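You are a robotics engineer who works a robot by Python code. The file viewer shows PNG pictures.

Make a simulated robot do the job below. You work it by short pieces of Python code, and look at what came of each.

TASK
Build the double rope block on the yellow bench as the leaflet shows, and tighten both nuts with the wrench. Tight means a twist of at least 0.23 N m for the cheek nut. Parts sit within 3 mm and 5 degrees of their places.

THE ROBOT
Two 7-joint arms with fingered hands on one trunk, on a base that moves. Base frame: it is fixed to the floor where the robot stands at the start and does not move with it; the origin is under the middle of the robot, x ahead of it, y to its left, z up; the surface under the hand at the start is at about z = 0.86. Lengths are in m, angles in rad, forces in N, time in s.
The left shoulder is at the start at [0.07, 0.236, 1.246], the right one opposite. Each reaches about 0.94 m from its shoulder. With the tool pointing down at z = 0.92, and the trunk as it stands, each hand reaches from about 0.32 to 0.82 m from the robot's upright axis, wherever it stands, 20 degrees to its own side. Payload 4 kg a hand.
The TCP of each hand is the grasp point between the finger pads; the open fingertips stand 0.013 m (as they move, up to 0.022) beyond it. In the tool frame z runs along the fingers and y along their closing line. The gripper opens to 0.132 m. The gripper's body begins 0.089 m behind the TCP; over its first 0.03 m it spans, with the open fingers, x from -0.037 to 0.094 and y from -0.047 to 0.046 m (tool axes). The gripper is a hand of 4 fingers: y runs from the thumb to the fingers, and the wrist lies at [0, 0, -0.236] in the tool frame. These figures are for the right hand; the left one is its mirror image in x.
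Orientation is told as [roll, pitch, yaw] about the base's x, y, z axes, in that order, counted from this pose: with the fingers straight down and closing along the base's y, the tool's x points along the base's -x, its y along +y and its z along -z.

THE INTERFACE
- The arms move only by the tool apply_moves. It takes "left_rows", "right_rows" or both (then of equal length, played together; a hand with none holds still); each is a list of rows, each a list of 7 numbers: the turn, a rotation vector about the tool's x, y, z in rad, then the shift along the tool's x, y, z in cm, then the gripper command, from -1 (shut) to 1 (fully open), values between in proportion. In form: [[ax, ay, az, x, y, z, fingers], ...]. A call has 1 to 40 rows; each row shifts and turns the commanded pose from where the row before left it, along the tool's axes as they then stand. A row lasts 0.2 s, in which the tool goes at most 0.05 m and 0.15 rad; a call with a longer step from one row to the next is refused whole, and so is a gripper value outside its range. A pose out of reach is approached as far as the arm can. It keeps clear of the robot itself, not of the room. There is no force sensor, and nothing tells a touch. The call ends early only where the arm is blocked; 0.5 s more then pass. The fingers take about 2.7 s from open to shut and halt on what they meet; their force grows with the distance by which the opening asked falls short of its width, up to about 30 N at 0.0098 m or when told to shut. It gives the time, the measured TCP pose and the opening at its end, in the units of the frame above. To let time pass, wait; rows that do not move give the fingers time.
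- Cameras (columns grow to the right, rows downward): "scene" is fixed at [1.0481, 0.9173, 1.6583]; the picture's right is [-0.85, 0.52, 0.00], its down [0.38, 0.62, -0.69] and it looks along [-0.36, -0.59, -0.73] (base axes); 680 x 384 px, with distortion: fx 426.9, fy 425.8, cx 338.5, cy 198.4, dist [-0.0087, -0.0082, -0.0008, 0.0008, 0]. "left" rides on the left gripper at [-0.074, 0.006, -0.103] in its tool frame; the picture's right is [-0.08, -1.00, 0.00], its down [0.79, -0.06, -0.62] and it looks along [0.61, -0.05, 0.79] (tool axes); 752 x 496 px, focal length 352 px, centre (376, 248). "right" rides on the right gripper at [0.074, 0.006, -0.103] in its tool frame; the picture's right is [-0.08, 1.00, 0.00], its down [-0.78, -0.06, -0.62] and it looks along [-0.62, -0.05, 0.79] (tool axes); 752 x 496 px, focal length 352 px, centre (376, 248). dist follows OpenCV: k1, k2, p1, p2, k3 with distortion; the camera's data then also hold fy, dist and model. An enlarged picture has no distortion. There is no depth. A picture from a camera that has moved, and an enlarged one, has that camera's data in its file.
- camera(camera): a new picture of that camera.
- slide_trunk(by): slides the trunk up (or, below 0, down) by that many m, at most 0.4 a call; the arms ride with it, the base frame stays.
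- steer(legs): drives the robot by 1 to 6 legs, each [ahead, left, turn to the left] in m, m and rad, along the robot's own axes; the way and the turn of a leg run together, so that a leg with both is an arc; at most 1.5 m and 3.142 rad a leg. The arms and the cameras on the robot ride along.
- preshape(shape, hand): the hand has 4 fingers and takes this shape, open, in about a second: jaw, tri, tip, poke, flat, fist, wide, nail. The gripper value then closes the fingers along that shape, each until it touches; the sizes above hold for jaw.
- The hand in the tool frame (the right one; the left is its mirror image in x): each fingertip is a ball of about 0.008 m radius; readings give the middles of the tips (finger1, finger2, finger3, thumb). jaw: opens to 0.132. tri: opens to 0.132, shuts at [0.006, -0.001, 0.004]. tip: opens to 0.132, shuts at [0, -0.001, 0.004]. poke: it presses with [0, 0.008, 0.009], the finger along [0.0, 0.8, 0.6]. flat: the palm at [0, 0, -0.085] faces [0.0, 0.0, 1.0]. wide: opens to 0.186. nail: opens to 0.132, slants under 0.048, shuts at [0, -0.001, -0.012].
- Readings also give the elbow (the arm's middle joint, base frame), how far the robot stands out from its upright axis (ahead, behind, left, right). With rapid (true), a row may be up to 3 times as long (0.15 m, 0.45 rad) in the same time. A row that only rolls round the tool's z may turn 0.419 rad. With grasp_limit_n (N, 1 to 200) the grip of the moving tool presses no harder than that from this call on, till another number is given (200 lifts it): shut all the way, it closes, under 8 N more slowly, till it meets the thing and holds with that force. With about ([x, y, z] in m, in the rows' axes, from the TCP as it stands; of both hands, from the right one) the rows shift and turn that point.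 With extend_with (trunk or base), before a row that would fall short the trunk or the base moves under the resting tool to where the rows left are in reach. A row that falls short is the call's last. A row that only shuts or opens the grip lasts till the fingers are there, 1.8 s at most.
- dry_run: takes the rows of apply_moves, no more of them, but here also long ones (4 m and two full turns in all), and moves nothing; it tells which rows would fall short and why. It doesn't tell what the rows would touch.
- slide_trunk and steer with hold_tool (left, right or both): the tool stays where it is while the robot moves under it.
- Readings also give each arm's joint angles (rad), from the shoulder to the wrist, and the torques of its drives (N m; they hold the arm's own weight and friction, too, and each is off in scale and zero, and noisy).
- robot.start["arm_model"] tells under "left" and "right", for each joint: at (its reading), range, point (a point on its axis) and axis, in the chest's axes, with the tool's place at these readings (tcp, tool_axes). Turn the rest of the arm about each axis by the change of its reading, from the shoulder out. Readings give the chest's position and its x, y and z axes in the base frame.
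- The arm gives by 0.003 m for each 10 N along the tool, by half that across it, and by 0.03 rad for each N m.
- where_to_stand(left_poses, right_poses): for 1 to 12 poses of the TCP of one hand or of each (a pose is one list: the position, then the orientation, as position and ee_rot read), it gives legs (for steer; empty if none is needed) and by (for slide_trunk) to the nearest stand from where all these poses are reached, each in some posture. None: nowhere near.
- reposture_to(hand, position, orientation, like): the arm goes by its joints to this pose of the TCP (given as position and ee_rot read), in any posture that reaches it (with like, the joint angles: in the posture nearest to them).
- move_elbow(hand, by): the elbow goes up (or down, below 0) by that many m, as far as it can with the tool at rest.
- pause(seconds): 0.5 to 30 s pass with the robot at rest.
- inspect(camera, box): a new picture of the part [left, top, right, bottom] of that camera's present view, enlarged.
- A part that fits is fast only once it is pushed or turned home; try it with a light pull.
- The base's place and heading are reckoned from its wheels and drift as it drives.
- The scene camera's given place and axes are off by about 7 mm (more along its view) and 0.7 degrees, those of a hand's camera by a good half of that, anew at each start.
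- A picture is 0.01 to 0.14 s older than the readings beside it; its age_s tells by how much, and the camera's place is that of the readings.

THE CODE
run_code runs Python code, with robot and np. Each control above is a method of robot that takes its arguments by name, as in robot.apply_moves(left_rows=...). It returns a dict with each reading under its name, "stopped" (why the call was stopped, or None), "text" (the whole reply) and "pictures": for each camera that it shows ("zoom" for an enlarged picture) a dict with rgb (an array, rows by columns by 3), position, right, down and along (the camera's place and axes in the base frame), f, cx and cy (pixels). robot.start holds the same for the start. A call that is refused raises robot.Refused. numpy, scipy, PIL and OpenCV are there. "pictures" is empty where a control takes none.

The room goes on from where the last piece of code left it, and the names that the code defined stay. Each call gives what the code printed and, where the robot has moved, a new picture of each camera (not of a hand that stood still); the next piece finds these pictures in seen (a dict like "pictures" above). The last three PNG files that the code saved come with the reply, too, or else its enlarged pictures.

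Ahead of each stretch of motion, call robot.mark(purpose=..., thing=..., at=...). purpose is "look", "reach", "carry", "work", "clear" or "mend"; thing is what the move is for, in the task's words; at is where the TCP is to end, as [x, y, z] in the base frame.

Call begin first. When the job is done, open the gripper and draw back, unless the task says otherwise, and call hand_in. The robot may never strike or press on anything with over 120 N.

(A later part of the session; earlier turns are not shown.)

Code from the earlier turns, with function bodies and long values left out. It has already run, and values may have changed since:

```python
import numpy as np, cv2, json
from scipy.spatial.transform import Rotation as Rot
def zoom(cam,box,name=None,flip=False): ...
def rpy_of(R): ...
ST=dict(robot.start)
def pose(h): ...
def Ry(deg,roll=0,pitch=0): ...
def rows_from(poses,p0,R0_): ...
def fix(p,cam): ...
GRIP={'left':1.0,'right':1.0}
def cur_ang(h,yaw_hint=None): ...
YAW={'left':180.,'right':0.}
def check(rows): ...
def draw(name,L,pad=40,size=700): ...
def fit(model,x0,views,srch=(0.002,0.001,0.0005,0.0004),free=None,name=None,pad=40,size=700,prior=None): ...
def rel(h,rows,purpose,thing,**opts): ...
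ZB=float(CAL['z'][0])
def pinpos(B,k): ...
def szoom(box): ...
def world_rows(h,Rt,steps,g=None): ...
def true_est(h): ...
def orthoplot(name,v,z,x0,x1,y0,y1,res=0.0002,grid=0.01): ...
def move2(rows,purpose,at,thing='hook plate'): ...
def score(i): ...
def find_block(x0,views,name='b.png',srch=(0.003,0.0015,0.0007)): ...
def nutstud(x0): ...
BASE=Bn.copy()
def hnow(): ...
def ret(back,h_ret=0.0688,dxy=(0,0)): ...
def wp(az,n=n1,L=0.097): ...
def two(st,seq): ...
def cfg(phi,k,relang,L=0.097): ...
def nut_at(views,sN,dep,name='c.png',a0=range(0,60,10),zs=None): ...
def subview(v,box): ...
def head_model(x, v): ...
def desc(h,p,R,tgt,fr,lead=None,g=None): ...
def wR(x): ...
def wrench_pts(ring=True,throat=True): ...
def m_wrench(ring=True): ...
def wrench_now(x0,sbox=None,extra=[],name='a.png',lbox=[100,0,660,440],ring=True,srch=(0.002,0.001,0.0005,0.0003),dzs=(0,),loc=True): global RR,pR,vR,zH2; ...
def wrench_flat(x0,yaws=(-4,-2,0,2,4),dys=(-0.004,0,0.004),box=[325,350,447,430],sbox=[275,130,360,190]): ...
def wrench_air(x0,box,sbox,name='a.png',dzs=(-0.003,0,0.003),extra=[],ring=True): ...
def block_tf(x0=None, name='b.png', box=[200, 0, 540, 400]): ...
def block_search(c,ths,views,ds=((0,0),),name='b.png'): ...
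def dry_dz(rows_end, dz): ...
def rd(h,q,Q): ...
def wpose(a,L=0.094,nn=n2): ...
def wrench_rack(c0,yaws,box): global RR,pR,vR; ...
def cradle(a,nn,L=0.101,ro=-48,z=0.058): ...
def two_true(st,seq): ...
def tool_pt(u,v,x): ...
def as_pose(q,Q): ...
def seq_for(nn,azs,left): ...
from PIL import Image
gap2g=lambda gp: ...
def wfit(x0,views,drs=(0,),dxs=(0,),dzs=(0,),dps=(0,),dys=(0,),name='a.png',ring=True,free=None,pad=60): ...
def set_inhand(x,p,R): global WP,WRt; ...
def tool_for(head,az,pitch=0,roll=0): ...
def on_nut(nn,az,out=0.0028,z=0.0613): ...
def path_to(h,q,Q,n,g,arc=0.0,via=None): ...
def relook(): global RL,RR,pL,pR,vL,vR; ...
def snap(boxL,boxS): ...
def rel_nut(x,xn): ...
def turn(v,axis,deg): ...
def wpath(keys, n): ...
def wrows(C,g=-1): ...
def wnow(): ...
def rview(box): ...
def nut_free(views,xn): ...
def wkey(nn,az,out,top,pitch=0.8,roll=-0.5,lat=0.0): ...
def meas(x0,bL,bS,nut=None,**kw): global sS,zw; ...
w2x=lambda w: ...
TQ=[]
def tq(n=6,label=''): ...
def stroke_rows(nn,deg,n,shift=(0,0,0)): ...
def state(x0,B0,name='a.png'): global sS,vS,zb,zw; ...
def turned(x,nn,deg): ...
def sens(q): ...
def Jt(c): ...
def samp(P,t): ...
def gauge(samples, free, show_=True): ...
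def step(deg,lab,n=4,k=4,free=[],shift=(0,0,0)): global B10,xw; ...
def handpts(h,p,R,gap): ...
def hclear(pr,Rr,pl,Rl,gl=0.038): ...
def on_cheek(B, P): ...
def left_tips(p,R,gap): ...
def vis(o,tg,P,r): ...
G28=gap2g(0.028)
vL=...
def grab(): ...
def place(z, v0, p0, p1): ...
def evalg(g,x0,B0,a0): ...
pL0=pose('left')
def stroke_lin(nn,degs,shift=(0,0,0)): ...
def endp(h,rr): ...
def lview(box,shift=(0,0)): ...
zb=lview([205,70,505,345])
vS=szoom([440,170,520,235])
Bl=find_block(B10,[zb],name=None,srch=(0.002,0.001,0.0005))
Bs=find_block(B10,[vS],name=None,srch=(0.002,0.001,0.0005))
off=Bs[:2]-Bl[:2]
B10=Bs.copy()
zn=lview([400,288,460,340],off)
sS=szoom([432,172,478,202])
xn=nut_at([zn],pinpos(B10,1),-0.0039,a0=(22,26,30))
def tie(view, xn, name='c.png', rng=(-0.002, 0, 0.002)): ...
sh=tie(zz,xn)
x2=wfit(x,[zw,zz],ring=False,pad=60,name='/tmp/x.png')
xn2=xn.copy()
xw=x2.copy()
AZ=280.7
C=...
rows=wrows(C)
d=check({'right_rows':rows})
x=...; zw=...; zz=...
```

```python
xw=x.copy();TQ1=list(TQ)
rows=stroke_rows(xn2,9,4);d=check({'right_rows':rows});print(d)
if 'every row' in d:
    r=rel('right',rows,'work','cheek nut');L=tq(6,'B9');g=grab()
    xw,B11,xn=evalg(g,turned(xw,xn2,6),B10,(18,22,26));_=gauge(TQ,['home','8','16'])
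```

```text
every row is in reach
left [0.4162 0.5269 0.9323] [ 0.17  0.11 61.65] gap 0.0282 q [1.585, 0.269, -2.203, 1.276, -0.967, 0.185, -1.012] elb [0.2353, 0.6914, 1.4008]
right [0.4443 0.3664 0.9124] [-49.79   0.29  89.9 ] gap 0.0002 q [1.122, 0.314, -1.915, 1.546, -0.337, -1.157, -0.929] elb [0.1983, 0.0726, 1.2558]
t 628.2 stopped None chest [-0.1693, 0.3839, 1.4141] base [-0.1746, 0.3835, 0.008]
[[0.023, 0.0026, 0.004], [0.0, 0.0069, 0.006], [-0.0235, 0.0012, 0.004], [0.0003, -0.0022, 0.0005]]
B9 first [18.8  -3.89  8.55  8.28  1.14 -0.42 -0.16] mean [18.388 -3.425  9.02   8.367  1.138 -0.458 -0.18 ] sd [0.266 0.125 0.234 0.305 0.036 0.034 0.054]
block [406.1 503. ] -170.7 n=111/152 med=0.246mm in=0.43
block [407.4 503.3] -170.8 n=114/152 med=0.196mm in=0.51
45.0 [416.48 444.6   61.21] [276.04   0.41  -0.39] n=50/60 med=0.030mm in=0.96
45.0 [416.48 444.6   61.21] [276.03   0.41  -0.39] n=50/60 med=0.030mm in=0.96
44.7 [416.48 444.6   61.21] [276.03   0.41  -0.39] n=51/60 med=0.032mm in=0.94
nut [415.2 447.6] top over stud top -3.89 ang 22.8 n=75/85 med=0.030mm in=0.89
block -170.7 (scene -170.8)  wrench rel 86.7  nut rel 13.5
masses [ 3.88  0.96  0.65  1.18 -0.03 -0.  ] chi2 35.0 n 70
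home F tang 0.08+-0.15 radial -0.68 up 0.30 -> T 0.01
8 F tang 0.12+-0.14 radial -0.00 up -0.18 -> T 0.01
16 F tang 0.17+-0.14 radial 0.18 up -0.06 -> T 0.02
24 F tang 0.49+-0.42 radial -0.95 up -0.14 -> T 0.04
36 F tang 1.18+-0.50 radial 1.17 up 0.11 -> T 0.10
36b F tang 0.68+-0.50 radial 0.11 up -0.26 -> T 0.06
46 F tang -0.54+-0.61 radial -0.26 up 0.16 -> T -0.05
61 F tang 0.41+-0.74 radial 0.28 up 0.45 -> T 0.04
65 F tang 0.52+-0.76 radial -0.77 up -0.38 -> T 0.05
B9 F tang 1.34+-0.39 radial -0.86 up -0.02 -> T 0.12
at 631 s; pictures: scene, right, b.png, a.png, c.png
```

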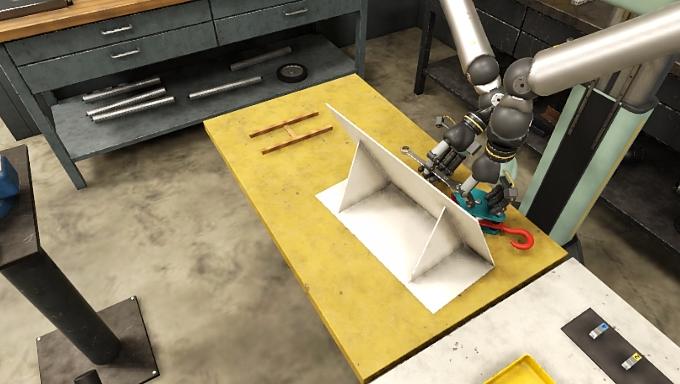

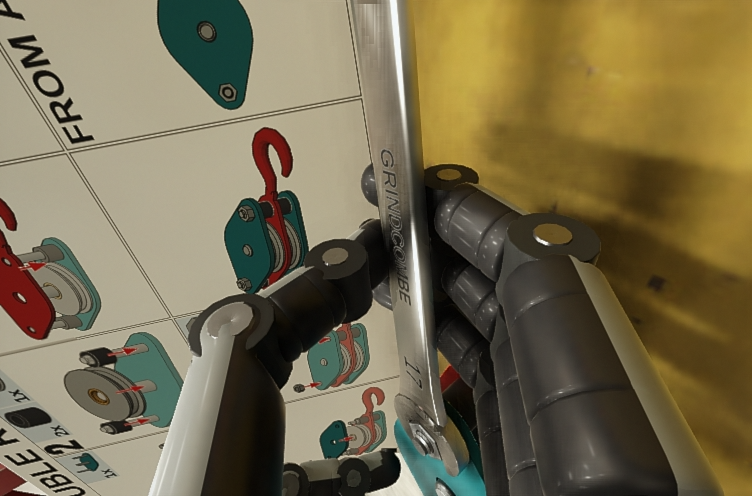

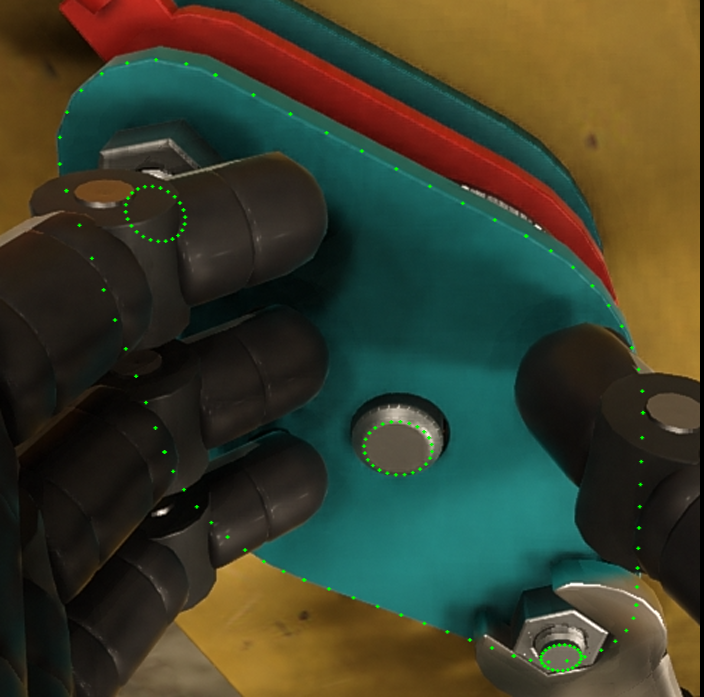

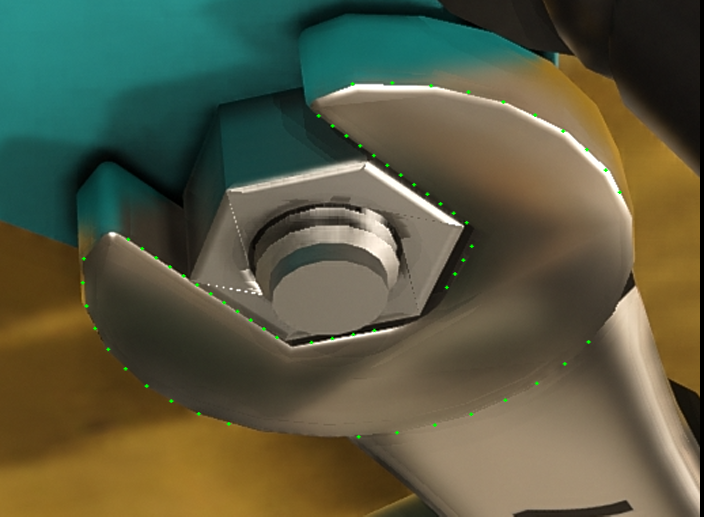

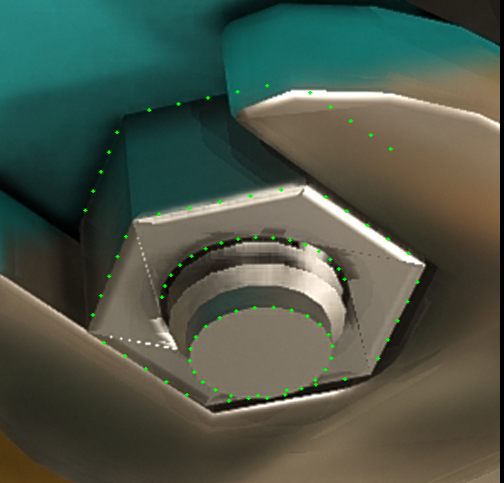

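```python
Bs=find_block(B11,[g['vS']],name=None,srch=(0.001,0.0005));off=Bs[:2]-B11[:2]
xn2=xn.copy();xn2[:2]+=off;B10=Bs.copy();xw[:2]+=off
ptl,Rtl=true_est('left');pl,Rl=pose('left')
th=B10[2]*10;ax=np.array([np.sin(th),-np.cos(th)]);lt=np.array([ax[1],-ax[0]])
dl=B10[:2]+0.0105*ax+0.013*lt-ptl[:2];print('shift',dl*1000)
print(np.round(np.array([on_cheek(B10,t) for t in left_tips(ptl+np.r_[dl,0]+[0.001,-0.001,0],Rtl,0.029)])*1000))
sr=stroke_lin(xn2,[2,4,4,4,4,4])
lr=world_rows('left',Rl,[[dl[0]*a,dl[1]*a,-0.0155*f] for a,f in ((0.6,0.1),(0.4,0.3),(0,0.35),(0,0.25))],G28)+[[0,0,0,0,0,0,G28]]*len(sr)
rr=[[0,0,0,0,0,0,-1.0]]*4+sr
rows={'left_rows':[[float(x) for x in w] for w in lr],'right_rows':rr}
d=check(rows);print(d)
if 'every row' in d:
    move2(rows,'work',endp('right',rr),'cheek nut');ft0=ST['right_fingertips'];L=tq(1,'B31');g=grab();print(L);print(ft0,ST['right_fingertips'],true_est('left')[0]-[0,0,ZB])
    TQ.pop();TQ.append(('B31a',np.array(ST['right_joint angles']),L[:1],None,None));TQ.append(('B31b',np.array(ST['right_joint angles']),L[1:],None,None))
    xw,B11,xn=evalg(g,turned(xw,xn2,20),B10,(0,5,10,15));_=gauge(TQ,['home','8','16'])
```

```text
block [407.3 503.3] -170.6 n=105/152 med=0.138mm in=0.60
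shift [-1.8936 -6.2942]
[[14. 43. 18. 98.]
 [28. 24. 33. 79.]
 [24. 19. 54. 64.]
 [11. 32. 60. 60.]]
every row is in reach
left [0.4158 0.519  0.9266] [ 0.17  0.06 61.42] gap 0.029 q [1.566, 0.246, -2.201, 1.248, -0.962, 0.185, -1.016] elb [0.2344, 0.6831, 1.3925]
right [0.4085 0.361  0.9128] [-50.19   0.46  67.9 ] gap 0.0002 q [0.848, 0.213, -1.571, 1.457, -0.457, -1.546, -0.864] elb [0.1561, 0.1082, 1.1878]
t 633.8 stopped None chest [-0.1725, 0.3837, 1.4135] base [-0.1746, 0.3835, 0.008]
B31 first [16.57 -5.79  7.92 10.17  0.94 -0.7  -0.22] mean [17.08 -6.07  7.98 10.51  0.89 -0.61 -0.09] sd [0. 0. 0. 0. 0. 0. 0.]
[[16.57 -5.79  7.92 10.17  0.94 -0.7  -0.22]
 [17.08 -6.07  7.98 10.51  0.89 -0.61 -0.09]]
[[0.0233, 0.0004, 0.0039], [0.0001, 0.0089, 0.0061], [-0.0235, 0.0012, 0.004], [-0.0007, -0.0018, 0.0014]] [[0.0231, 0.002, 0.0039], [0.0001, 0.0089, 0.0061], [-0.0228, 0.0018, 0.0049], [-0.0007, -0.0018, 0.0014]] [0.4199 0.5142 0.0651]
block [405.9 502. ] -174.0 n=118/152 med=0.211mm in=0.49
block [406.  501.9] -173.8 n=107/152 med=0.199mm in=0.51
50.3 [411.9  443.15  61.21] [255.52   0.41  -0.39] n=56/60 med=0.046mm in=0.98
49.9 [411.9  443.14  61.21] [255.47   0.41  -0.39] n=55/60 med=0.040mm in=0.98
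49.5 [411.91 443.14  61.21] [255.52   0.41  -0.39] n=56/60 med=0.043mm in=0.96
nut [411.7 446.1] top over stud top -4.0 ang 2.8 n=77/85 med=0.028mm in=0.96
block -174.0 (scene -173.8)  wrench rel 69.5  nut rel 56.8
masses [ 3.89  1.18  0.51  1.16  0.02 -0.03] chi2 47.9 n 84
home F tang 0.08+-0.15 radial -0.58 up 0.27 -> T 0.01
8 F tang 0.12+-0.14 radial 0.11 up -0.23 -> T 0.01
16 F tang 0.17+-0.14 radial 0.29 up -0.11 -> T 0.02
24 F tang 0.45+-0.42 radial -0.85 up -0.21 -> T 0.04
36 F tang 1.10+-0.50 radial 1.25 up 0.04 -> T 0.10
36b F tang 0.61+-0.50 radial 0.19 up -0.33 -> T 0.05
46 F tang -0.65+-0.60 radial -0.21 up 0.10 -> T -0.06
61 F tang 0.25+-0.73 radial 0.28 up 0.41 -> T 0.02
65 F tang 0.35+-0.75 radial -0.79 up -0.42 -> T 0.03
B9 F tang 1.36+-0.39 radial -0.74 up -0.08 -> T 0.12
B31a F tang 0.59+-0.62 radial -0.40 up 0.22 -> T 0.05
B31b F tang 0.87+-0.62 radial -0.78 up 0.33 -> T 0.08
at 635 s; pictures: scene, right, left, b.png, a.png, c.png
```

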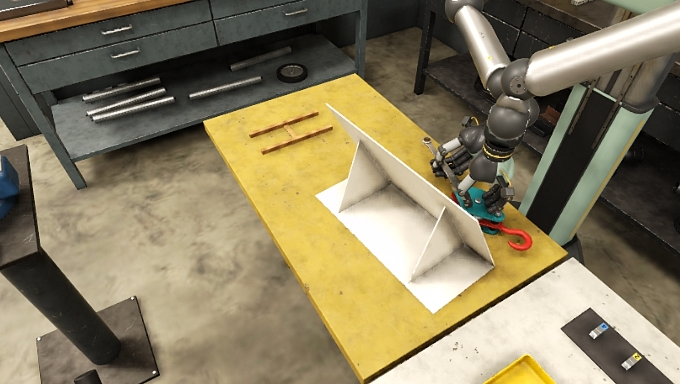

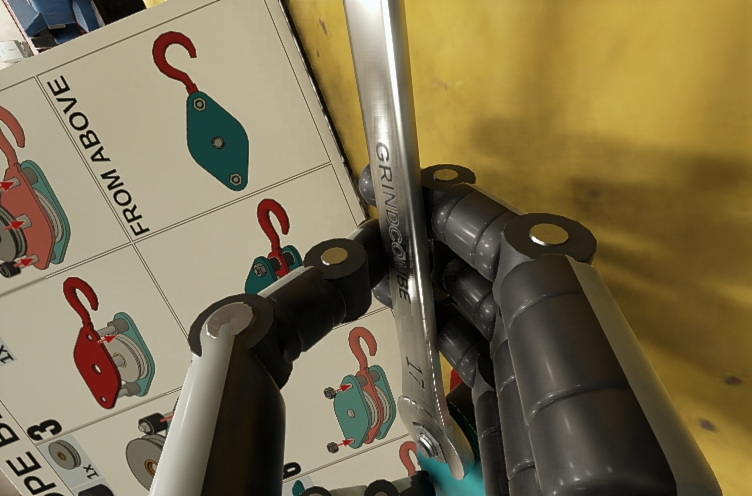

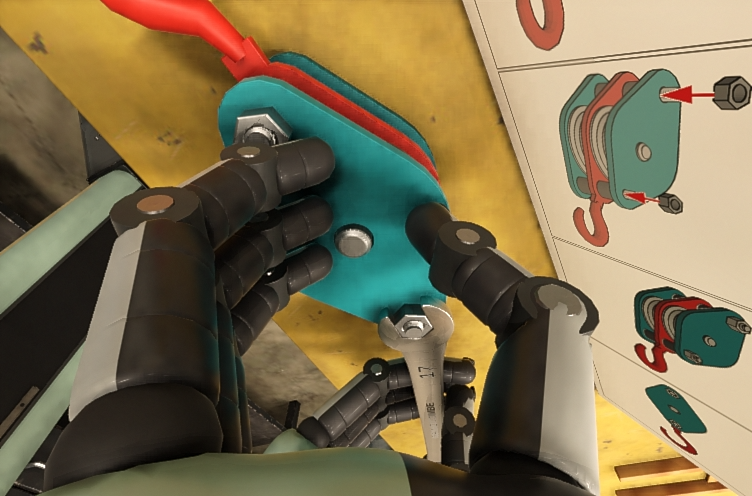

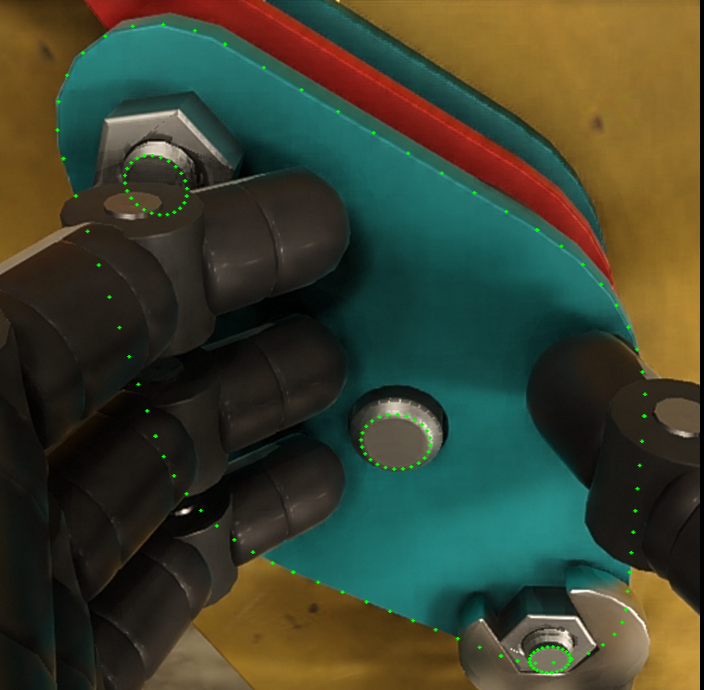

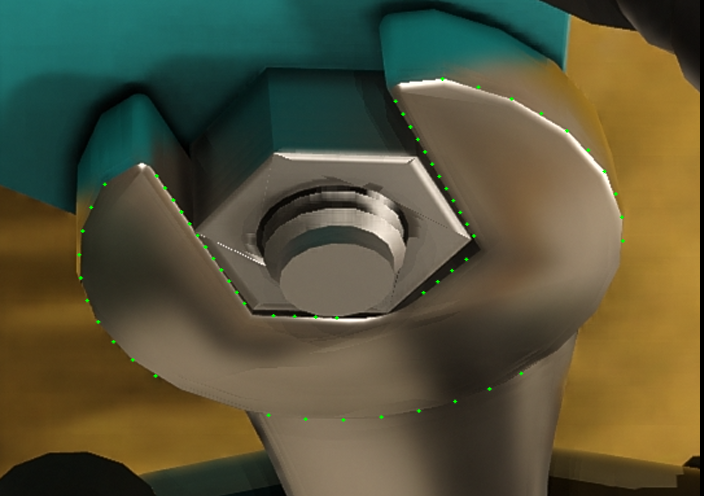

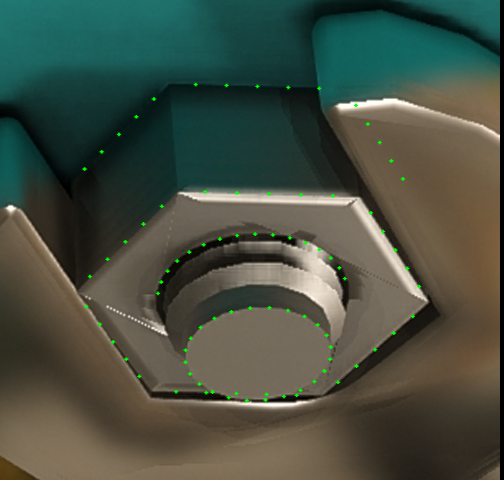

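```python
xn2[:2]=xn[:2];B10=B11.copy()
sr=stroke_lin(xn2,[4,4,4,4,4,4])
d=check({'right_rows':sr});print(d)
if 'every row' in d:
    r=rel('right',sr,'work','cheek nut');ft0=ST['right_fingertips'];L=tq(1,'B55');g=grab();print(L);print(ft0,ST['right_fingertips'],true_est('left')[0]-[0,0,ZB])
    TQ.pop();TQ.append(('B55a',np.array(ST['right_joint angles']),L[:1],None,None));TQ.append(('B55b',np.array(ST['right_joint angles']),L[1:],None,None))
    xw,B11,xn=evalg(g,turned(xw,xn2,21),B10,(40,45,50,55));_=gauge(TQ,['home','8','16'])
    print(hclear(*true_est('right'),*true_est('left'),0.028),np.round(np.array([on_cheek(B11,t) for t in left_tips(*true_est('left'),0.029)])*1000))
```

```text
every row is in reach
left [0.4155 0.5162 0.9266] [ 0.23  0.34 61.31] gap 0.0285 q [1.567, 0.246, -2.199, 1.248, -0.963, 0.187, -1.016] elb [0.2368, 0.6799, 1.3939]
right [0.3735 0.3681 0.9112] [-50.02   0.74  43.83] gap 0.0002 q [0.703, 0.014, -1.374, 1.25, -0.351, -1.845, -0.82] elb [0.1239, 0.1761, 1.1529]
t 640.4 stopped None chest [-0.1721, 0.3836, 1.4135] base [-0.1746, 0.3834, 0.008]
[[0.0231, 0.002, 0.0039], [-0.0011, 0.012, 0.0083], [-0.0232, 0.0024, 0.0041], [-0.0002, -0.005, 0.002]]
B55 first [ 13.1  -11.47   5.85  11.38   0.69  -0.98  -0.1 ] mean [ 13.82 -11.06   5.84  11.68   0.61  -0.93  -0.14] sd [0. 0. 0. 0. 0. 0. 0.]
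[[ 13.1  -11.47   5.85  11.38   0.69  -0.98  -0.1 ]
 [ 13.82 -11.06   5.84  11.68   0.61  -0.93  -0.14]]
[[0.0231, 0.002, 0.0039], [-0.0011, 0.012, 0.0083], [-0.0232, 0.0024, 0.0041], [-0.0002, -0.005, 0.002]] [[0.0231, 0.002, 0.0039], [0.0003, 0.0111, 0.0085], [-0.0232, 0.0024, 0.0041], [0.0, -0.0059, 0.0031]] [0.4195 0.5115 0.0651]
block [404.6 502. ] -177.1 n=78/152 med=0.311mm in=0.36
block [403.2 502.4] -179.0 n=78/152 med=0.272mm in=0.44
9.5 [405.16 443.2   61.21] [232.59   0.41  -0.39] n=17/60 med=0.055mm in=0.88
7.6 [407.05 443.02  61.21] [223.61   0.41  -0.39] n=16/60 med=0.065mm in=0.88
6.4 [406.81 445.44  61.21] [243.93   0.41  -0.39] n=19/60 med=0.086mm in=0.79
nut [408.1 446.7] top over stud top -2.48 ang 2.2 n=34/80 med=0.080mm in=0.82
block -177.1 (scene -179.0)  wrench rel 49.7  nut rel 59.3
masses [4.28 1.49 0.36 1.09 0.06 0.01] chi2 91.1 n 98
home F tang 0.08+-0.15 radial -0.84 up 0.21 -> T 0.01
8 F tang 0.12+-0.14 radial -0.16 up -0.35 -> T 0.01
16 F tang 0.18+-0.14 radial 0.04 up -0.24 -> T 0.02
24 F tang 0.50+-0.42 radial -1.09 up -0.30 -> T 0.04
36 F tang 1.09+-0.49 radial 0.99 up -0.05 -> T 0.10
36b F tang 0.60+-0.49 radial -0.07 up -0.42 -> T 0.05
46 F tang -0.75+-0.59 radial -0.50 up 0.00 -> T -0.07
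61 F tang -0.03+-0.71 radial -0.11 up 0.31 -> T -0.00
65 F tang 0.02+-0.73 radial -1.21 up -0.52 -> T 0.00
B9 F tang 1.46+-0.39 radial -0.95 up -0.20 -> T 0.13
B31a F tang 0.69+-0.61 radial -0.58 up 0.14 -> T 0.06
B31b F tang 0.96+-0.61 radial -0.97 up 0.25 -> T 0.08
B55a F tang 4.09+-0.77 radial 2.48 up 0.56 -> T 0.36
B55b F tang 3.56+-0.77 radial 1.87 up 0.62 -> T 0.31
(19, 56, 57) [[16. 41. 18. 97.]
 [30. 21. 36. 77.]
 [27. 16. 57. 60.]
 [ 8. 35. 63. 63.]]
at 641 s; pictures: scene, right, b.png, a.png, c.png
```

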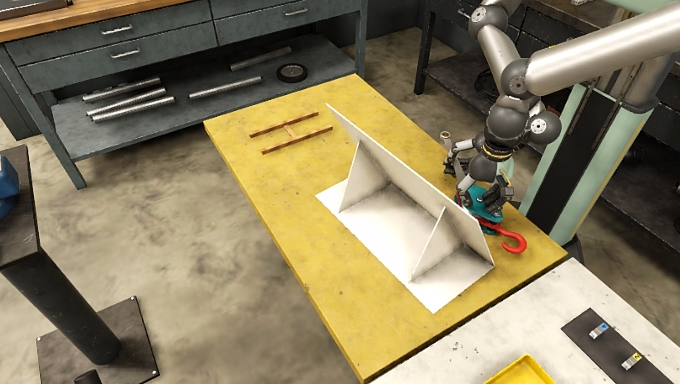

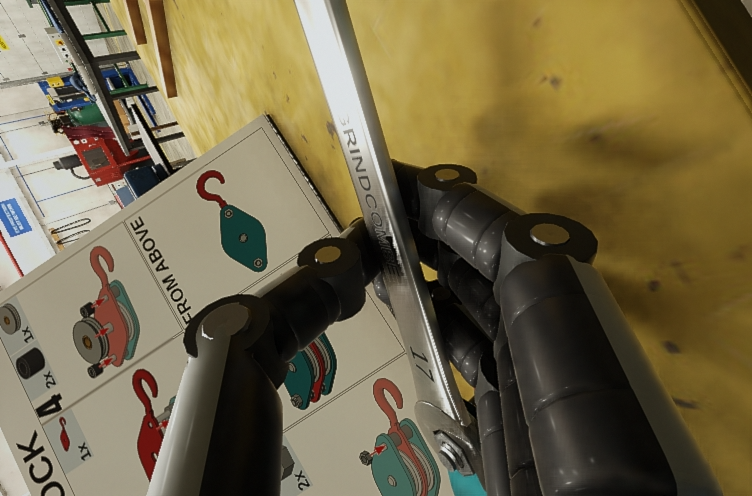

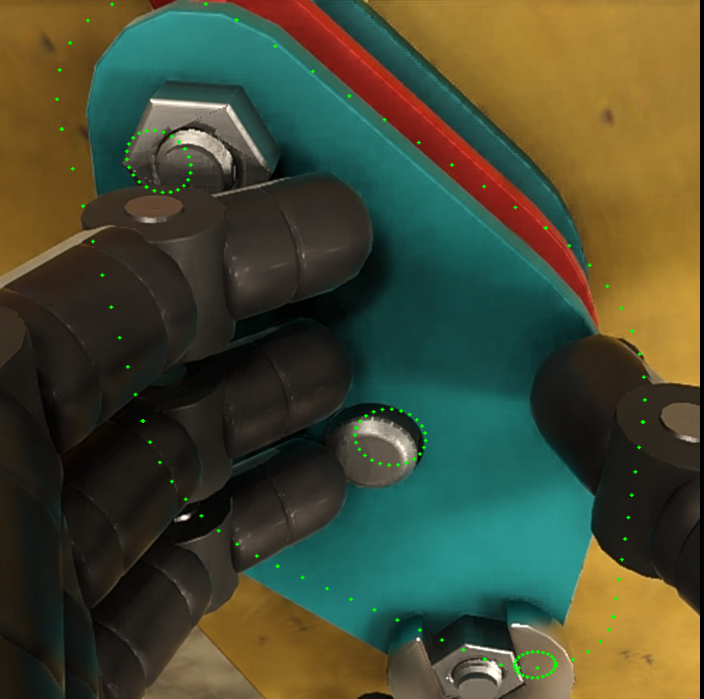

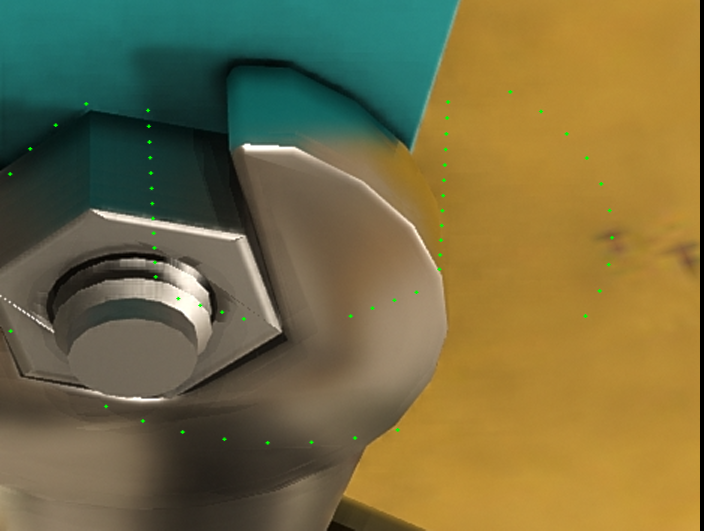

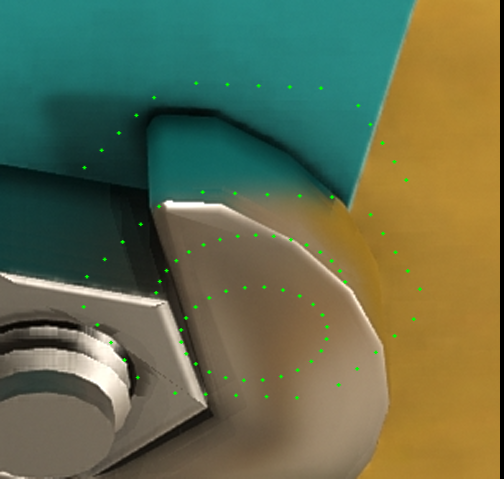

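```python
zw,zb=[place(g[k],vL,pL0,g['pl']) for k in ('zw','zb')]
B11=block_search([0.400,0.501],[-181,-184,-187],[zb],ds=((0,0),(-0.003,0),(0.003,0),(0,-0.003),(0,0.003)))
Bs=find_block(B11,[g['vS']],name=None,srch=(0.002,0.001,0.0005))
nn=pinpos(B11,1);xn=nut_at([zb],nn,-0.004,a0=(42,46,50,54))
x=wfit(w2x(wkey(xn,np.degrees(xn[4]*10)%60+193,0.0033,0.061)),[zb],ring=False,pad=60,free=[0,1,3],dxs=(-0.001,0,0.001))
print('nut rel',(np.degrees(xn[4]*10-B11[2]*10))%60,true_est('right')[0],np.degrees(rpy_of(true_est('right')[1])))
print(np.round(np.array([on_cheek(Bs,t) for t in left_tips(*true_est('left'),0.029)])*1000))
```

```text
block [399.2 499. ] -185.2 n=110/152 med=0.222mm in=0.47
block [399.1 500.2] -184.6 n=95/152 med=0.248mm in=0.44
nut [394.  443.2] top over stud top -3.88 ang 51.0 n=57/80 med=0.047mm in=0.81
16.9 [393.66 440.97  61.  ] [242.3   0.8  -0.5] n=38/60 med=0.082mm in=0.66
16.1 [393.66 440.96  61.  ] [242.23   0.8   -0.5 ] n=38/60 med=0.078mm in=0.63
14.5 [393.65 441.04  61.  ] [242.1   0.8  -0.5] n=38/60 med=0.094mm in=0.63
nut rel 56.16246238400183 [0.3755 0.3639 0.9111] [-50.0192   0.7448  43.2518]
[[ 15.  44.  15. 100.]
 [ 31.  22.  34.  78.]
 [ 32.  11.  56.  58.]
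 [  3.  40.  66.  72.]]
at 641 s; pictures: b.png, c.png, a.png
```

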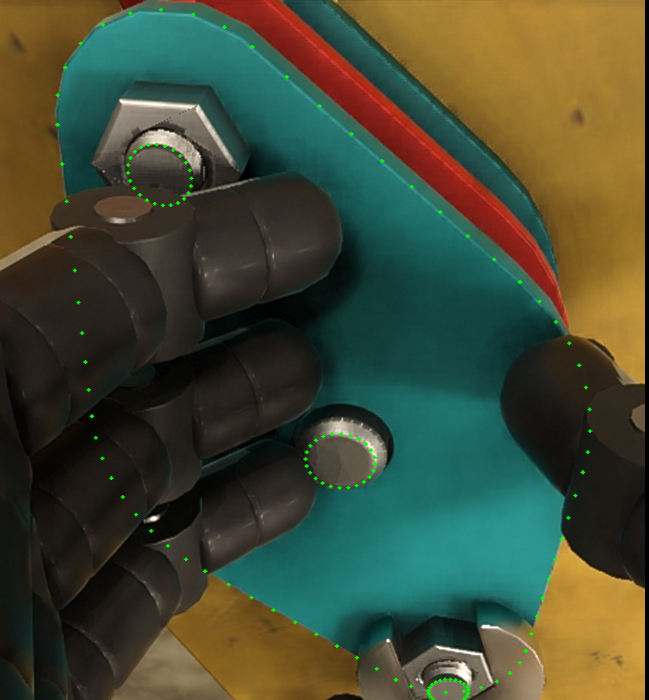

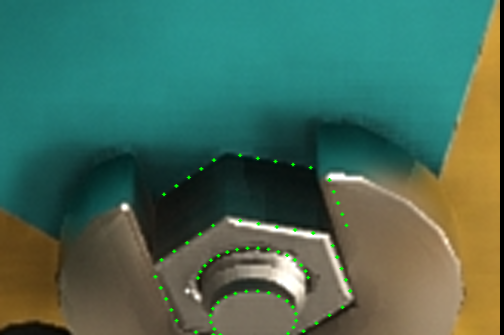

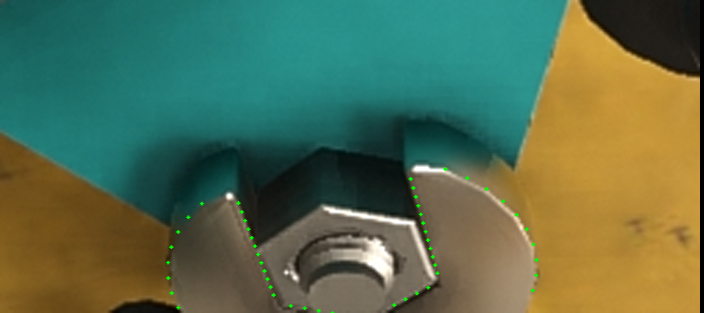

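```python
off=Bs[:2]-B11[:2];xn2=xn.copy();xn2[:2]+=off;B10=Bs.copy()
WP=np.array([-0.088,0.0095,-0.025])
k_=wkey(xn2,242.5,0.0033,0.0611,pitch=0.8);q,Q=tool_for(k_[:3],*k_[3:]);q=q+0.0012*np.array([0.885,-0.465,0])
pt,Rt=true_est('right');print(pt,q,np.degrees(rpy_of(Q)))
rr=path_to('right',q,Q,7,-1)+[[0,0,0,0,0,0,-1.0]]*2
pl,Rl=pose('left')
lr=[[0,0,0,0,0,0,G28]]*6+world_rows('left',Rl,[[0,0,0.0165*f] for f in (0.4,0.4,0.2)],G28)
rows={'left_rows':[[float(x) for x in w] for w in lr],'right_rows':rr}
d=check(rows);print(d)
if 'every row' in d:
    move2(rows,'clear',endp('right',rr),'cheek nut');print(ST['right_fingertips'],true_est('left')[0]-[0,0,ZB]);L=tq(3,'B-unl')
```

```text
[0.3755 0.3639 0.9111] [0.3722 0.3516 0.9148] [-50.1639   0.5895  60.0996]
every row is in reach
left [0.4154 0.5197 0.9347] [ 0.06  0.06 61.76] gap 0.0277 q [1.583, 0.262, -2.192, 1.283, -0.974, 0.175, -1.0] elb [0.2354, 0.6895, 1.4014]
right [0.3679 0.3569 0.9167] [-50.48   0.57  60.62] gap 0.0002 q [0.752, 0.197, -1.497, 1.515, -0.454, -1.73, -0.829] elb [0.133, 0.115, 1.1627]
t 643.1 stopped None chest [-0.1698, 0.3854, 1.4128] base [-0.1746, 0.3835, 0.008]
[[0.0231, 0.002, 0.0039], [-0.0001, 0.0093, 0.0072], [-0.0228, 0.0019, 0.0039], [-0.0009, -0.0031, 0.0024]] [0.4195 0.515  0.0732]
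B-unl first [16.01 -7.08  7.38 10.36  0.72 -0.56 -0.21] mean [15.793 -6.173  7.84  10.663  0.717 -0.683 -0.123] sd [0.12  0.195 0.227 0.25  0.029 0.048 0.012]
at 645 s; pictures: scene, right, left
```

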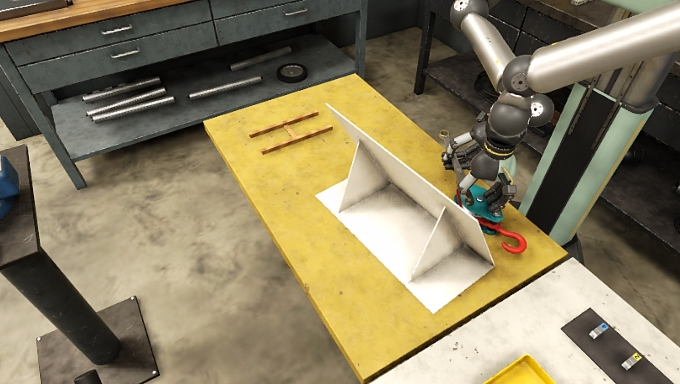

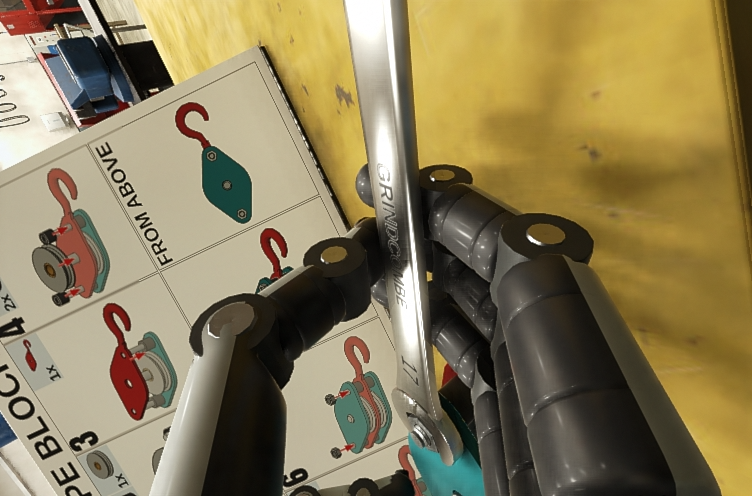

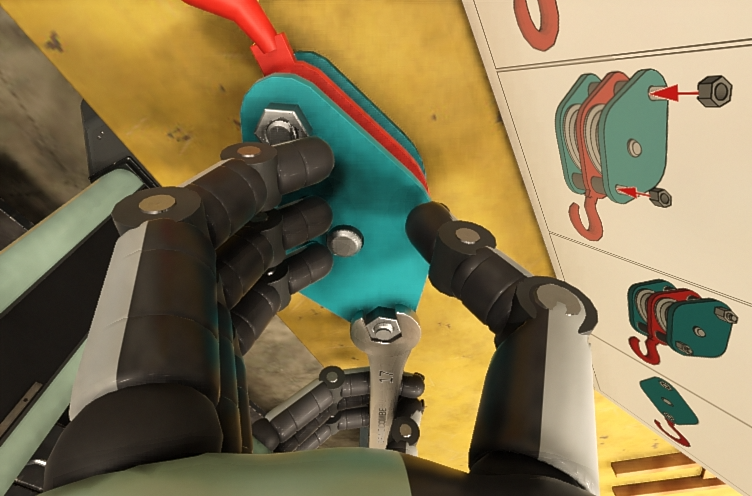

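```python
zb=lview([205,50,505,355]);vS=szoom([440,170,525,240])
Bl=find_block(B10,[zb],name=None,srch=(0.003,0.0015,0.0005));Bs=find_block(B10,[vS],name=None,srch=(0.003,0.0015,0.0005));off=Bs[:2]-Bl[:2];B10=Bs.copy()
zn=lview([350,298,415,352],off);zw=lview([335,290,440,380],off);z1=lview([245,90,325,160],off)
xn=nut_at([zn],pinpos(B10,1),-0.004,a0=(46,50,54));print('nut 2 rel',(np.degrees(xn[4]*10-Bl[2]*10))%60,(np.degrees(xn[4]*10-Bs[2]*10))%60)
x1=nut_at([z1],pinpos(B10,-1),-0.0038,a0=(50,55,60,65),name='b.png');print('nut 1 rel',(np.degrees(x1[4]*10-Bl[2]*10))%60)
zz=rview([370,380,490,490]);zz['position']=zz['position']+tie(zz,xn,name=None)
x=wfit(w2x(wkey(xn,245,0.0045,0.0612)),[zw,zz],ring=False,pad=60,dys=(0,0.002));rel_nut(x,xn)
_=gauge(TQ,['home','8','16'])
```

```text
block [399.5 499.4] -185.0 n=104/152 med=0.212mm in=0.46
block [399.1 500.3] -184.9 n=96/152 med=0.138mm in=0.56
nut [393.3 443.4] top over stud top -4.04 ang 50.8 n=75/80 med=0.039mm in=0.99
nut 2 rel 55.822464708097186 55.7080550569091
nut [404.2 556.1] top over stud top -2.03 ang 0.9 n=55/80 med=0.063mm in=0.96
nut 1 rel 5.911707718578469
tie [-1.79 -0.57] n=69/85 med=0.043mm in=0.94
89.3 [392.26 438.18  61.37] [244.25  -1.57   0.54] n=112/120 med=0.048mm in=0.84
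86.0 [392.26 438.19  61.36] [244.3   -1.62   0.56] n=113/120 med=0.055mm in=0.81
out 5.3 lateral(ccw side +) -0.1 top 61.4 az 244.2 nut-az 1.6 pitch -1.6 roll 0.5
masses [ 4.15  1.33  0.42  1.11  0.04 -0.  ] chi2 97.8 n 105
home F tang 0.09+-0.15 radial -0.80 up 0.19 -> T 0.01
8 F tang 0.13+-0.14 radial -0.13 up -0.37 -> T 0.01
16 F tang 0.19+-0.14 radial 0.06 up -0.26 -> T 0.02
24 F tang 0.58+-0.41 radial -1.05 up -0.29 -> T 0.05
36 F tang 1.22+-0.48 radial 1.05 up -0.04 -> T 0.11
36b F tang 0.72+-0.48 radial -0.01 up -0.40 -> T 0.06
46 F tang -0.58+-0.57 radial -0.42 up 0.02 -> T -0.05
61 F tang 0.23+-0.69 radial 0.03 up 0.31 -> T 0.02
65 F tang 0.30+-0.71 radial -1.05 up -0.52 -> T 0.03
B9 F tang 1.48+-0.39 radial -0.93 up -0.19 -> T 0.13
B31a F tang 0.77+-0.61 radial -0.55 up 0.16 -> T 0.07
B31b F tang 1.05+-0.61 radial -0.93 up 0.27 -> T 0.09
B55a F tang 4.31+-0.75 radial 2.61 up 0.57 -> T 0.38
B55b F tang 3.79+-0.75 radial 1.99 up 0.64 -> T 0.33
B-unl F tang -0.37+-0.58 radial -1.36 up -0.09 -> T -0.03
at 645 s; pictures: c.png, b.png, a.png
```

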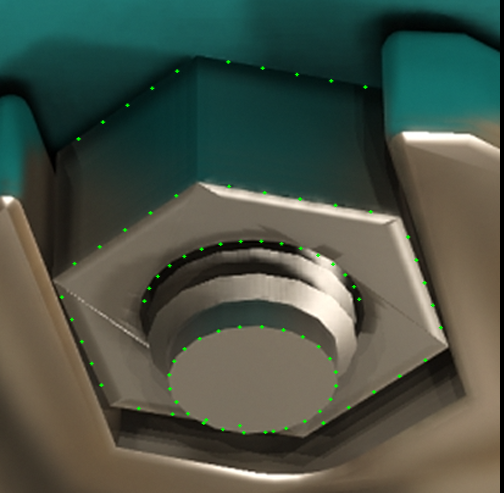

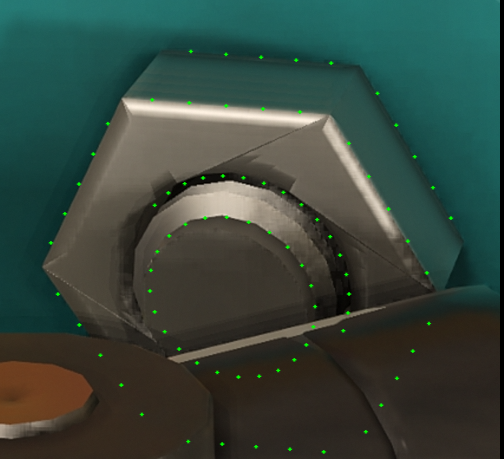

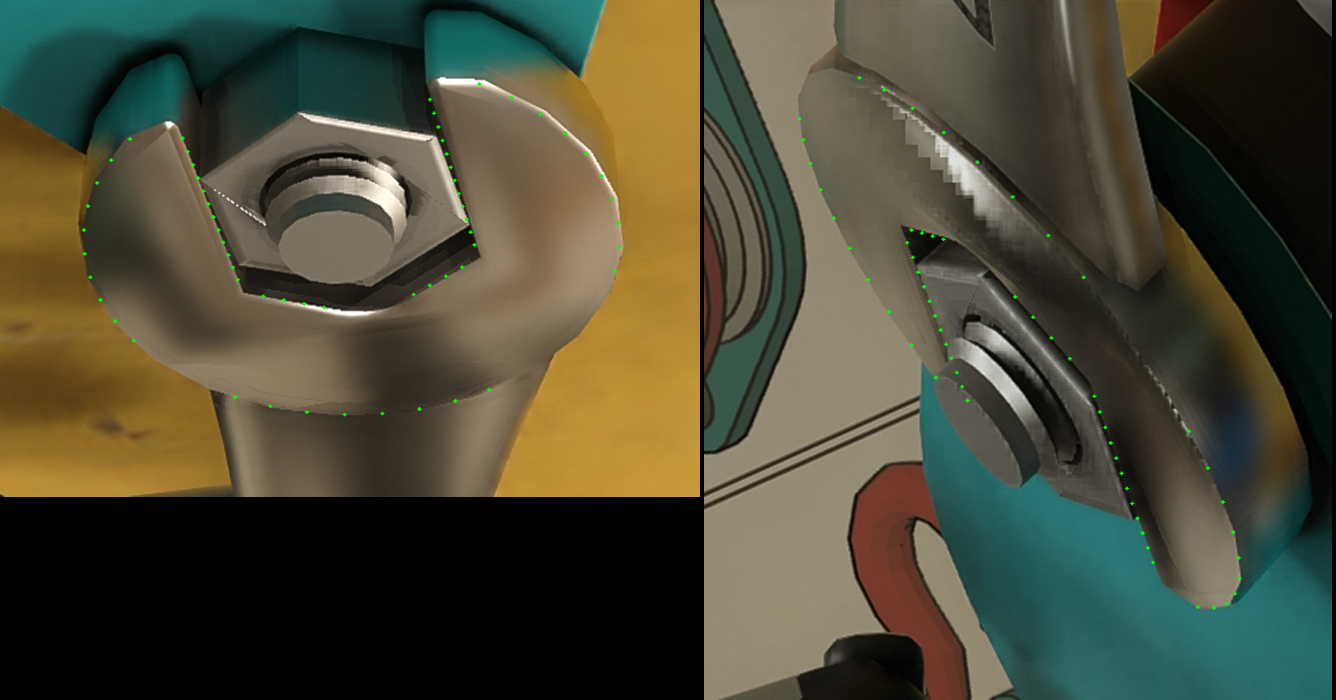

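```python
xn2=xn.copy();xw=x.copy();NUT2REL=55.8
pt,Rt=true_est('right');print('in hand',np.round(Rt.T@(xw[:3]-pt)*1000,1),np.round(np.degrees(Rot.from_matrix(WRt.T@Rt.T@wR(xw)).as_euler('ZYX')),1))
vH=szoom([475,205,545,262]);orthoplot('a.png',vH,ZB+0.0265,0.37,0.47,0.55,0.68,res=0.00016)
Image.fromarray(vH['rgb']).save('/tmp/s.png')
print(B10,np.degrees(B10[2]*10),BASE)
```

```text
in hand [-84.8   9.5 -22.9] [ 1.7 -2.4  0.8]
[ 0.3991  0.5003 -0.3226  0.    ] -184.86395182853153 [ 0.3762  0.4467 -0.0039  0.    ]
at 645 s; pictures: a.png, s.png
```

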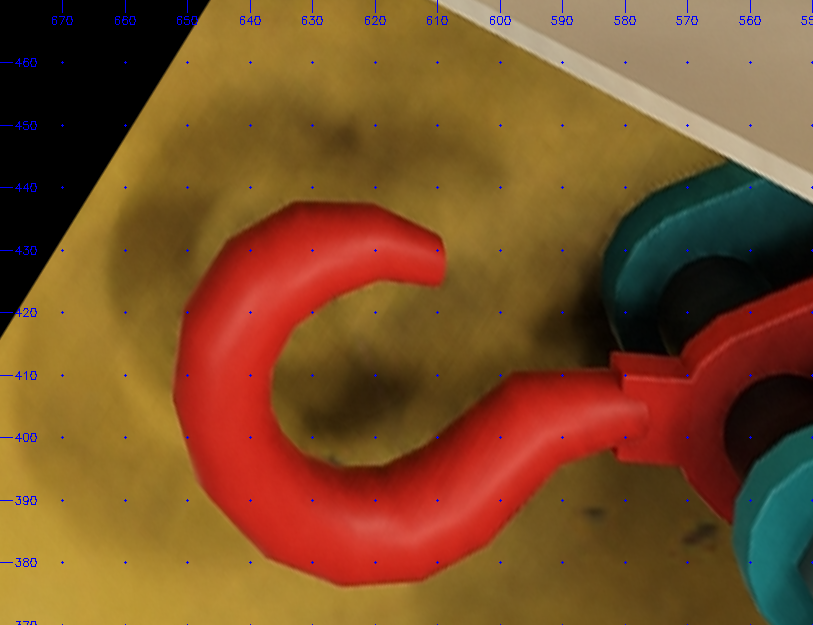

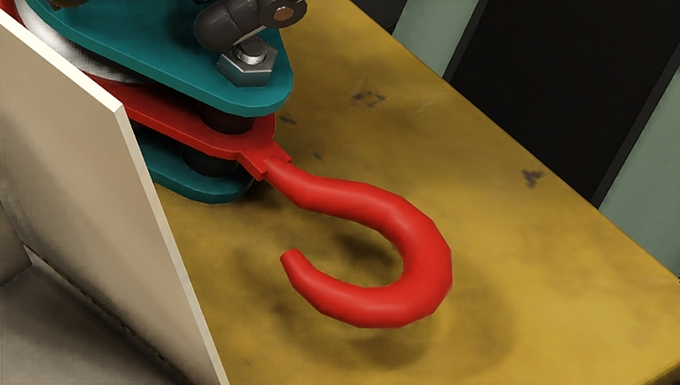

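```python
pt,Rt=true_est('right');xx=xw.copy()
e=Rot.from_matrix(Rt@WRt).as_euler('ZYX');print(np.degrees(e))
set_inhand(xx,pt,Rt);w0=wnow()
a0=np.degrees(xn2[4]*10)%60+195
K=[wkey(xn2,a0-0.8,0.008,0.0615,pitch=-1.3,roll=0.3),wkey(xn2,a0,0.013,0.0617,pitch=-1.0,roll=0),wkey(xn2,a0,0.020,0.062,pitch=-0.7,roll=-0.3),wkey(xn2,a0,0.029,0.0625,pitch=-0.5,roll=-0.5)]
wp=np.r_[0.405,0.195,ZB+0.064,268,-0.3,-3.0]
from scipy.special import comb
c1=wkey(xn2,a0+4,0.12,0.064,pitch=-0.4,roll=-1.5)
for f in np.linspace(0,1,15)[1:]:
    s=0.55*f*f*(3-2*f)+0.45*(1-(1-f)**2)*(0.4+0.6*f)/1.0;s=min(s,1)
    K.append((1-s)**2*K[3]+2*s*(1-s)*c1+s*s*wp)
rr=wrows(np.array(K));print(np.round([np.linalg.norm(w[3:6]) for w in rr],2))
G60=gap2g(0.06);EYE=B10[:2]+0.1217*np.array([np.cos(B10[2]*10+1.5*np.pi),np.sin(B10[2]*10+1.5*np.pi)]);print('eye',EYE)
RL95=Ry(95);TH=np.array([0,-0.0385,0.004])
qe=np.r_[EYE+[-0.0015,0],ZB+0.027]-RL95@TH;print(qe-[0,0,ZB])
ptl,Rtl=true_est('left');pl,Rl=pose('left');y0=np.degrees(rpy_of(Rtl))[2]
P=np.array([ptl,ptl+[0,0,0.03],np.r_[qe[:2],ZB+0.125],np.r_[qe[:2],ZB+0.09],qe]);poses=[];n=len(rr)-2
for k in range(1,n+1):
    s=k/n;f=s*s*(3-2*s);c=sum(comb(4,j)*f**j*(1-f)**(4-j)*P[j] for j in range(5));fy=min(1,f*1.5);Q=Ry(y0+(95-y0)*fy);gp=0.028+0.032*min(1,k/7)
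    poses.append((*rd('left',c,Q),gap2g(gp)))
    tips=left_tips(c,Q,gp);M=np.array([on_cheek(B10,t) for t in tips])
    print(k,np.round((c-[0,0,ZB])*1000),'tip bottom',round((c[2]-ZB-0.013)*1000),'over cheek',np.round(M[:,0]*1000),'thumb-eye',round(np.linalg.norm(tips[3][:2]-EYE)*1000))
lr=[[0,0,0,0,0,0,G28]]*2+rows_from(poses,pl,Rl)
rows={'left_rows':[[float(x) for x in w] for w in lr],'right_rows':rr};print(check(rows))
```

```text
[-117.4967    0.8058   -0.2432]
head top in tool [-84.8   9.5 -22.9]
[0.31 0.52 0.7  0.9  0.66 1.   1.31 1.59 1.83 2.02 2.15 2.22 2.21 2.12 1.93 1.65 1.27 0.79]
eye [0.4094 0.6216]
[0.3696 0.6182 0.031 ]
1 [420. 515.  74.] tip bottom 61 over cheek [15. 28. 30.  1.] thumb-eye 122
2 [419. 516.  78.] tip bottom 65 over cheek [18. 25. 27. -1.] thumb-eye 122
3 [418. 519.  83.] tip bottom 70 over cheek [16. 20. 23. -3.] thumb-eye 119
4 [414. 527.  90.] tip bottom 77 over cheek [ 6. 10. 15. -4.] thumb-eye 111
5 [408. 539.  96.] tip bottom 83 over cheek [-9. -2.  4. -6.] thumb-eye 98
6 [401. 554. 101.] tip bottom 88 over cheek [-26. -18. -10.  -9.] thumb-eye 80
7 [393. 570. 103.] tip bottom 90 over cheek [-45. -35. -25. -11.] thumb-eye 61
8 [385. 586. 102.] tip bottom 89 over cheek [-61. -48. -37. -17.] thumb-eye 40
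9 [379. 599.  96.] tip bottom 83 over cheek [-74. -59. -46. -29.] thumb-eye 23
10 [374. 608.  88.] tip bottom 75 over cheek [-83. -66. -52. -39.] thumb-eye 10
11 [372. 614.  77.] tip bottom 64 over cheek [-89. -72. -58. -45.] thumb-eye 4
12 [370. 617.  64.] tip bottom 51 over cheek [-92. -75. -60. -47.] thumb-eye 2
13 [370. 618.  51.] tip bottom 38 over cheek [-93. -76. -61. -48.] thumb-eye 2
14 [370. 618.  41.] tip bottom 28 over cheek [-94. -76. -62. -49.] thumb-eye 2
15 [370. 618.  34.] tip bottom 21 over cheek [-94. -76. -62. -49.] thumb-eye 2
16 [370. 618.  31.] tip bottom 18 over cheek [-94. -76. -62. -49.] thumb-eye 2
every row is in reach
at 645 s; pictures: scene
```

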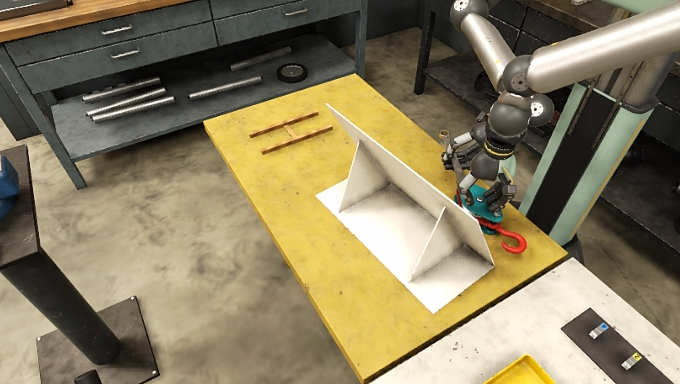

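```python
for k,w in enumerate(lr): w[6]=gap2g(0.028+0.032*float(np.clip((k-4)/6,0,1)))
rows={'left_rows':[[float(x) for x in w] for w in lr],'right_rows':rr}
d=check(rows);print(d)
if 'every row' in d:
    move2(rows,'reach',endp('left',lr),'hook');GRIP['left']=G60
    for h in ('left','right'): YAW[h]=cur_ang(h,YAW[h])[2]
    print(ST['left_fingertips'],ST['right_fingertips'],true_est('left')[0]-[0,0,ZB],wnow())
```

```text
every row is in reach
left [0.3637 0.6228 0.8919] [ 0.06 -0.06 95.17] gap 0.0591 q [1.499, 0.564, -2.155, 1.473, -0.942, -0.005, -0.557] elb [0.2, 0.7837, 1.3739]
right [0.4194 0.1122 0.9155] [-46.7   -0.8   84.45] gap 0.0002 q [1.295, 0.883, -2.197, 1.82, 0.007, -0.911, -1.114] elb [0.1234, -0.1007, 1.3282]
t 648.7 stopped None chest [-0.1706, 0.3842, 1.413] base [-0.1746, 0.3835, 0.008]
[[-0.0239, 0.0381, 0.006], [0.0, 0.0387, 0.0043], [0.0232, 0.0374, 0.0061], [-0.0004, -0.038, 0.0045]] [[0.0233, 0.0013, 0.004], [-0.0001, 0.0093, 0.0072], [-0.0225, -0.0007, 0.004], [-0.0009, -0.0031, 0.0024]] [0.3688 0.6186 0.0304] [  0.4053   0.1941   0.9255 268.0819   0.0686  -3.0744]
at 649 s; pictures: scene, right, left
```

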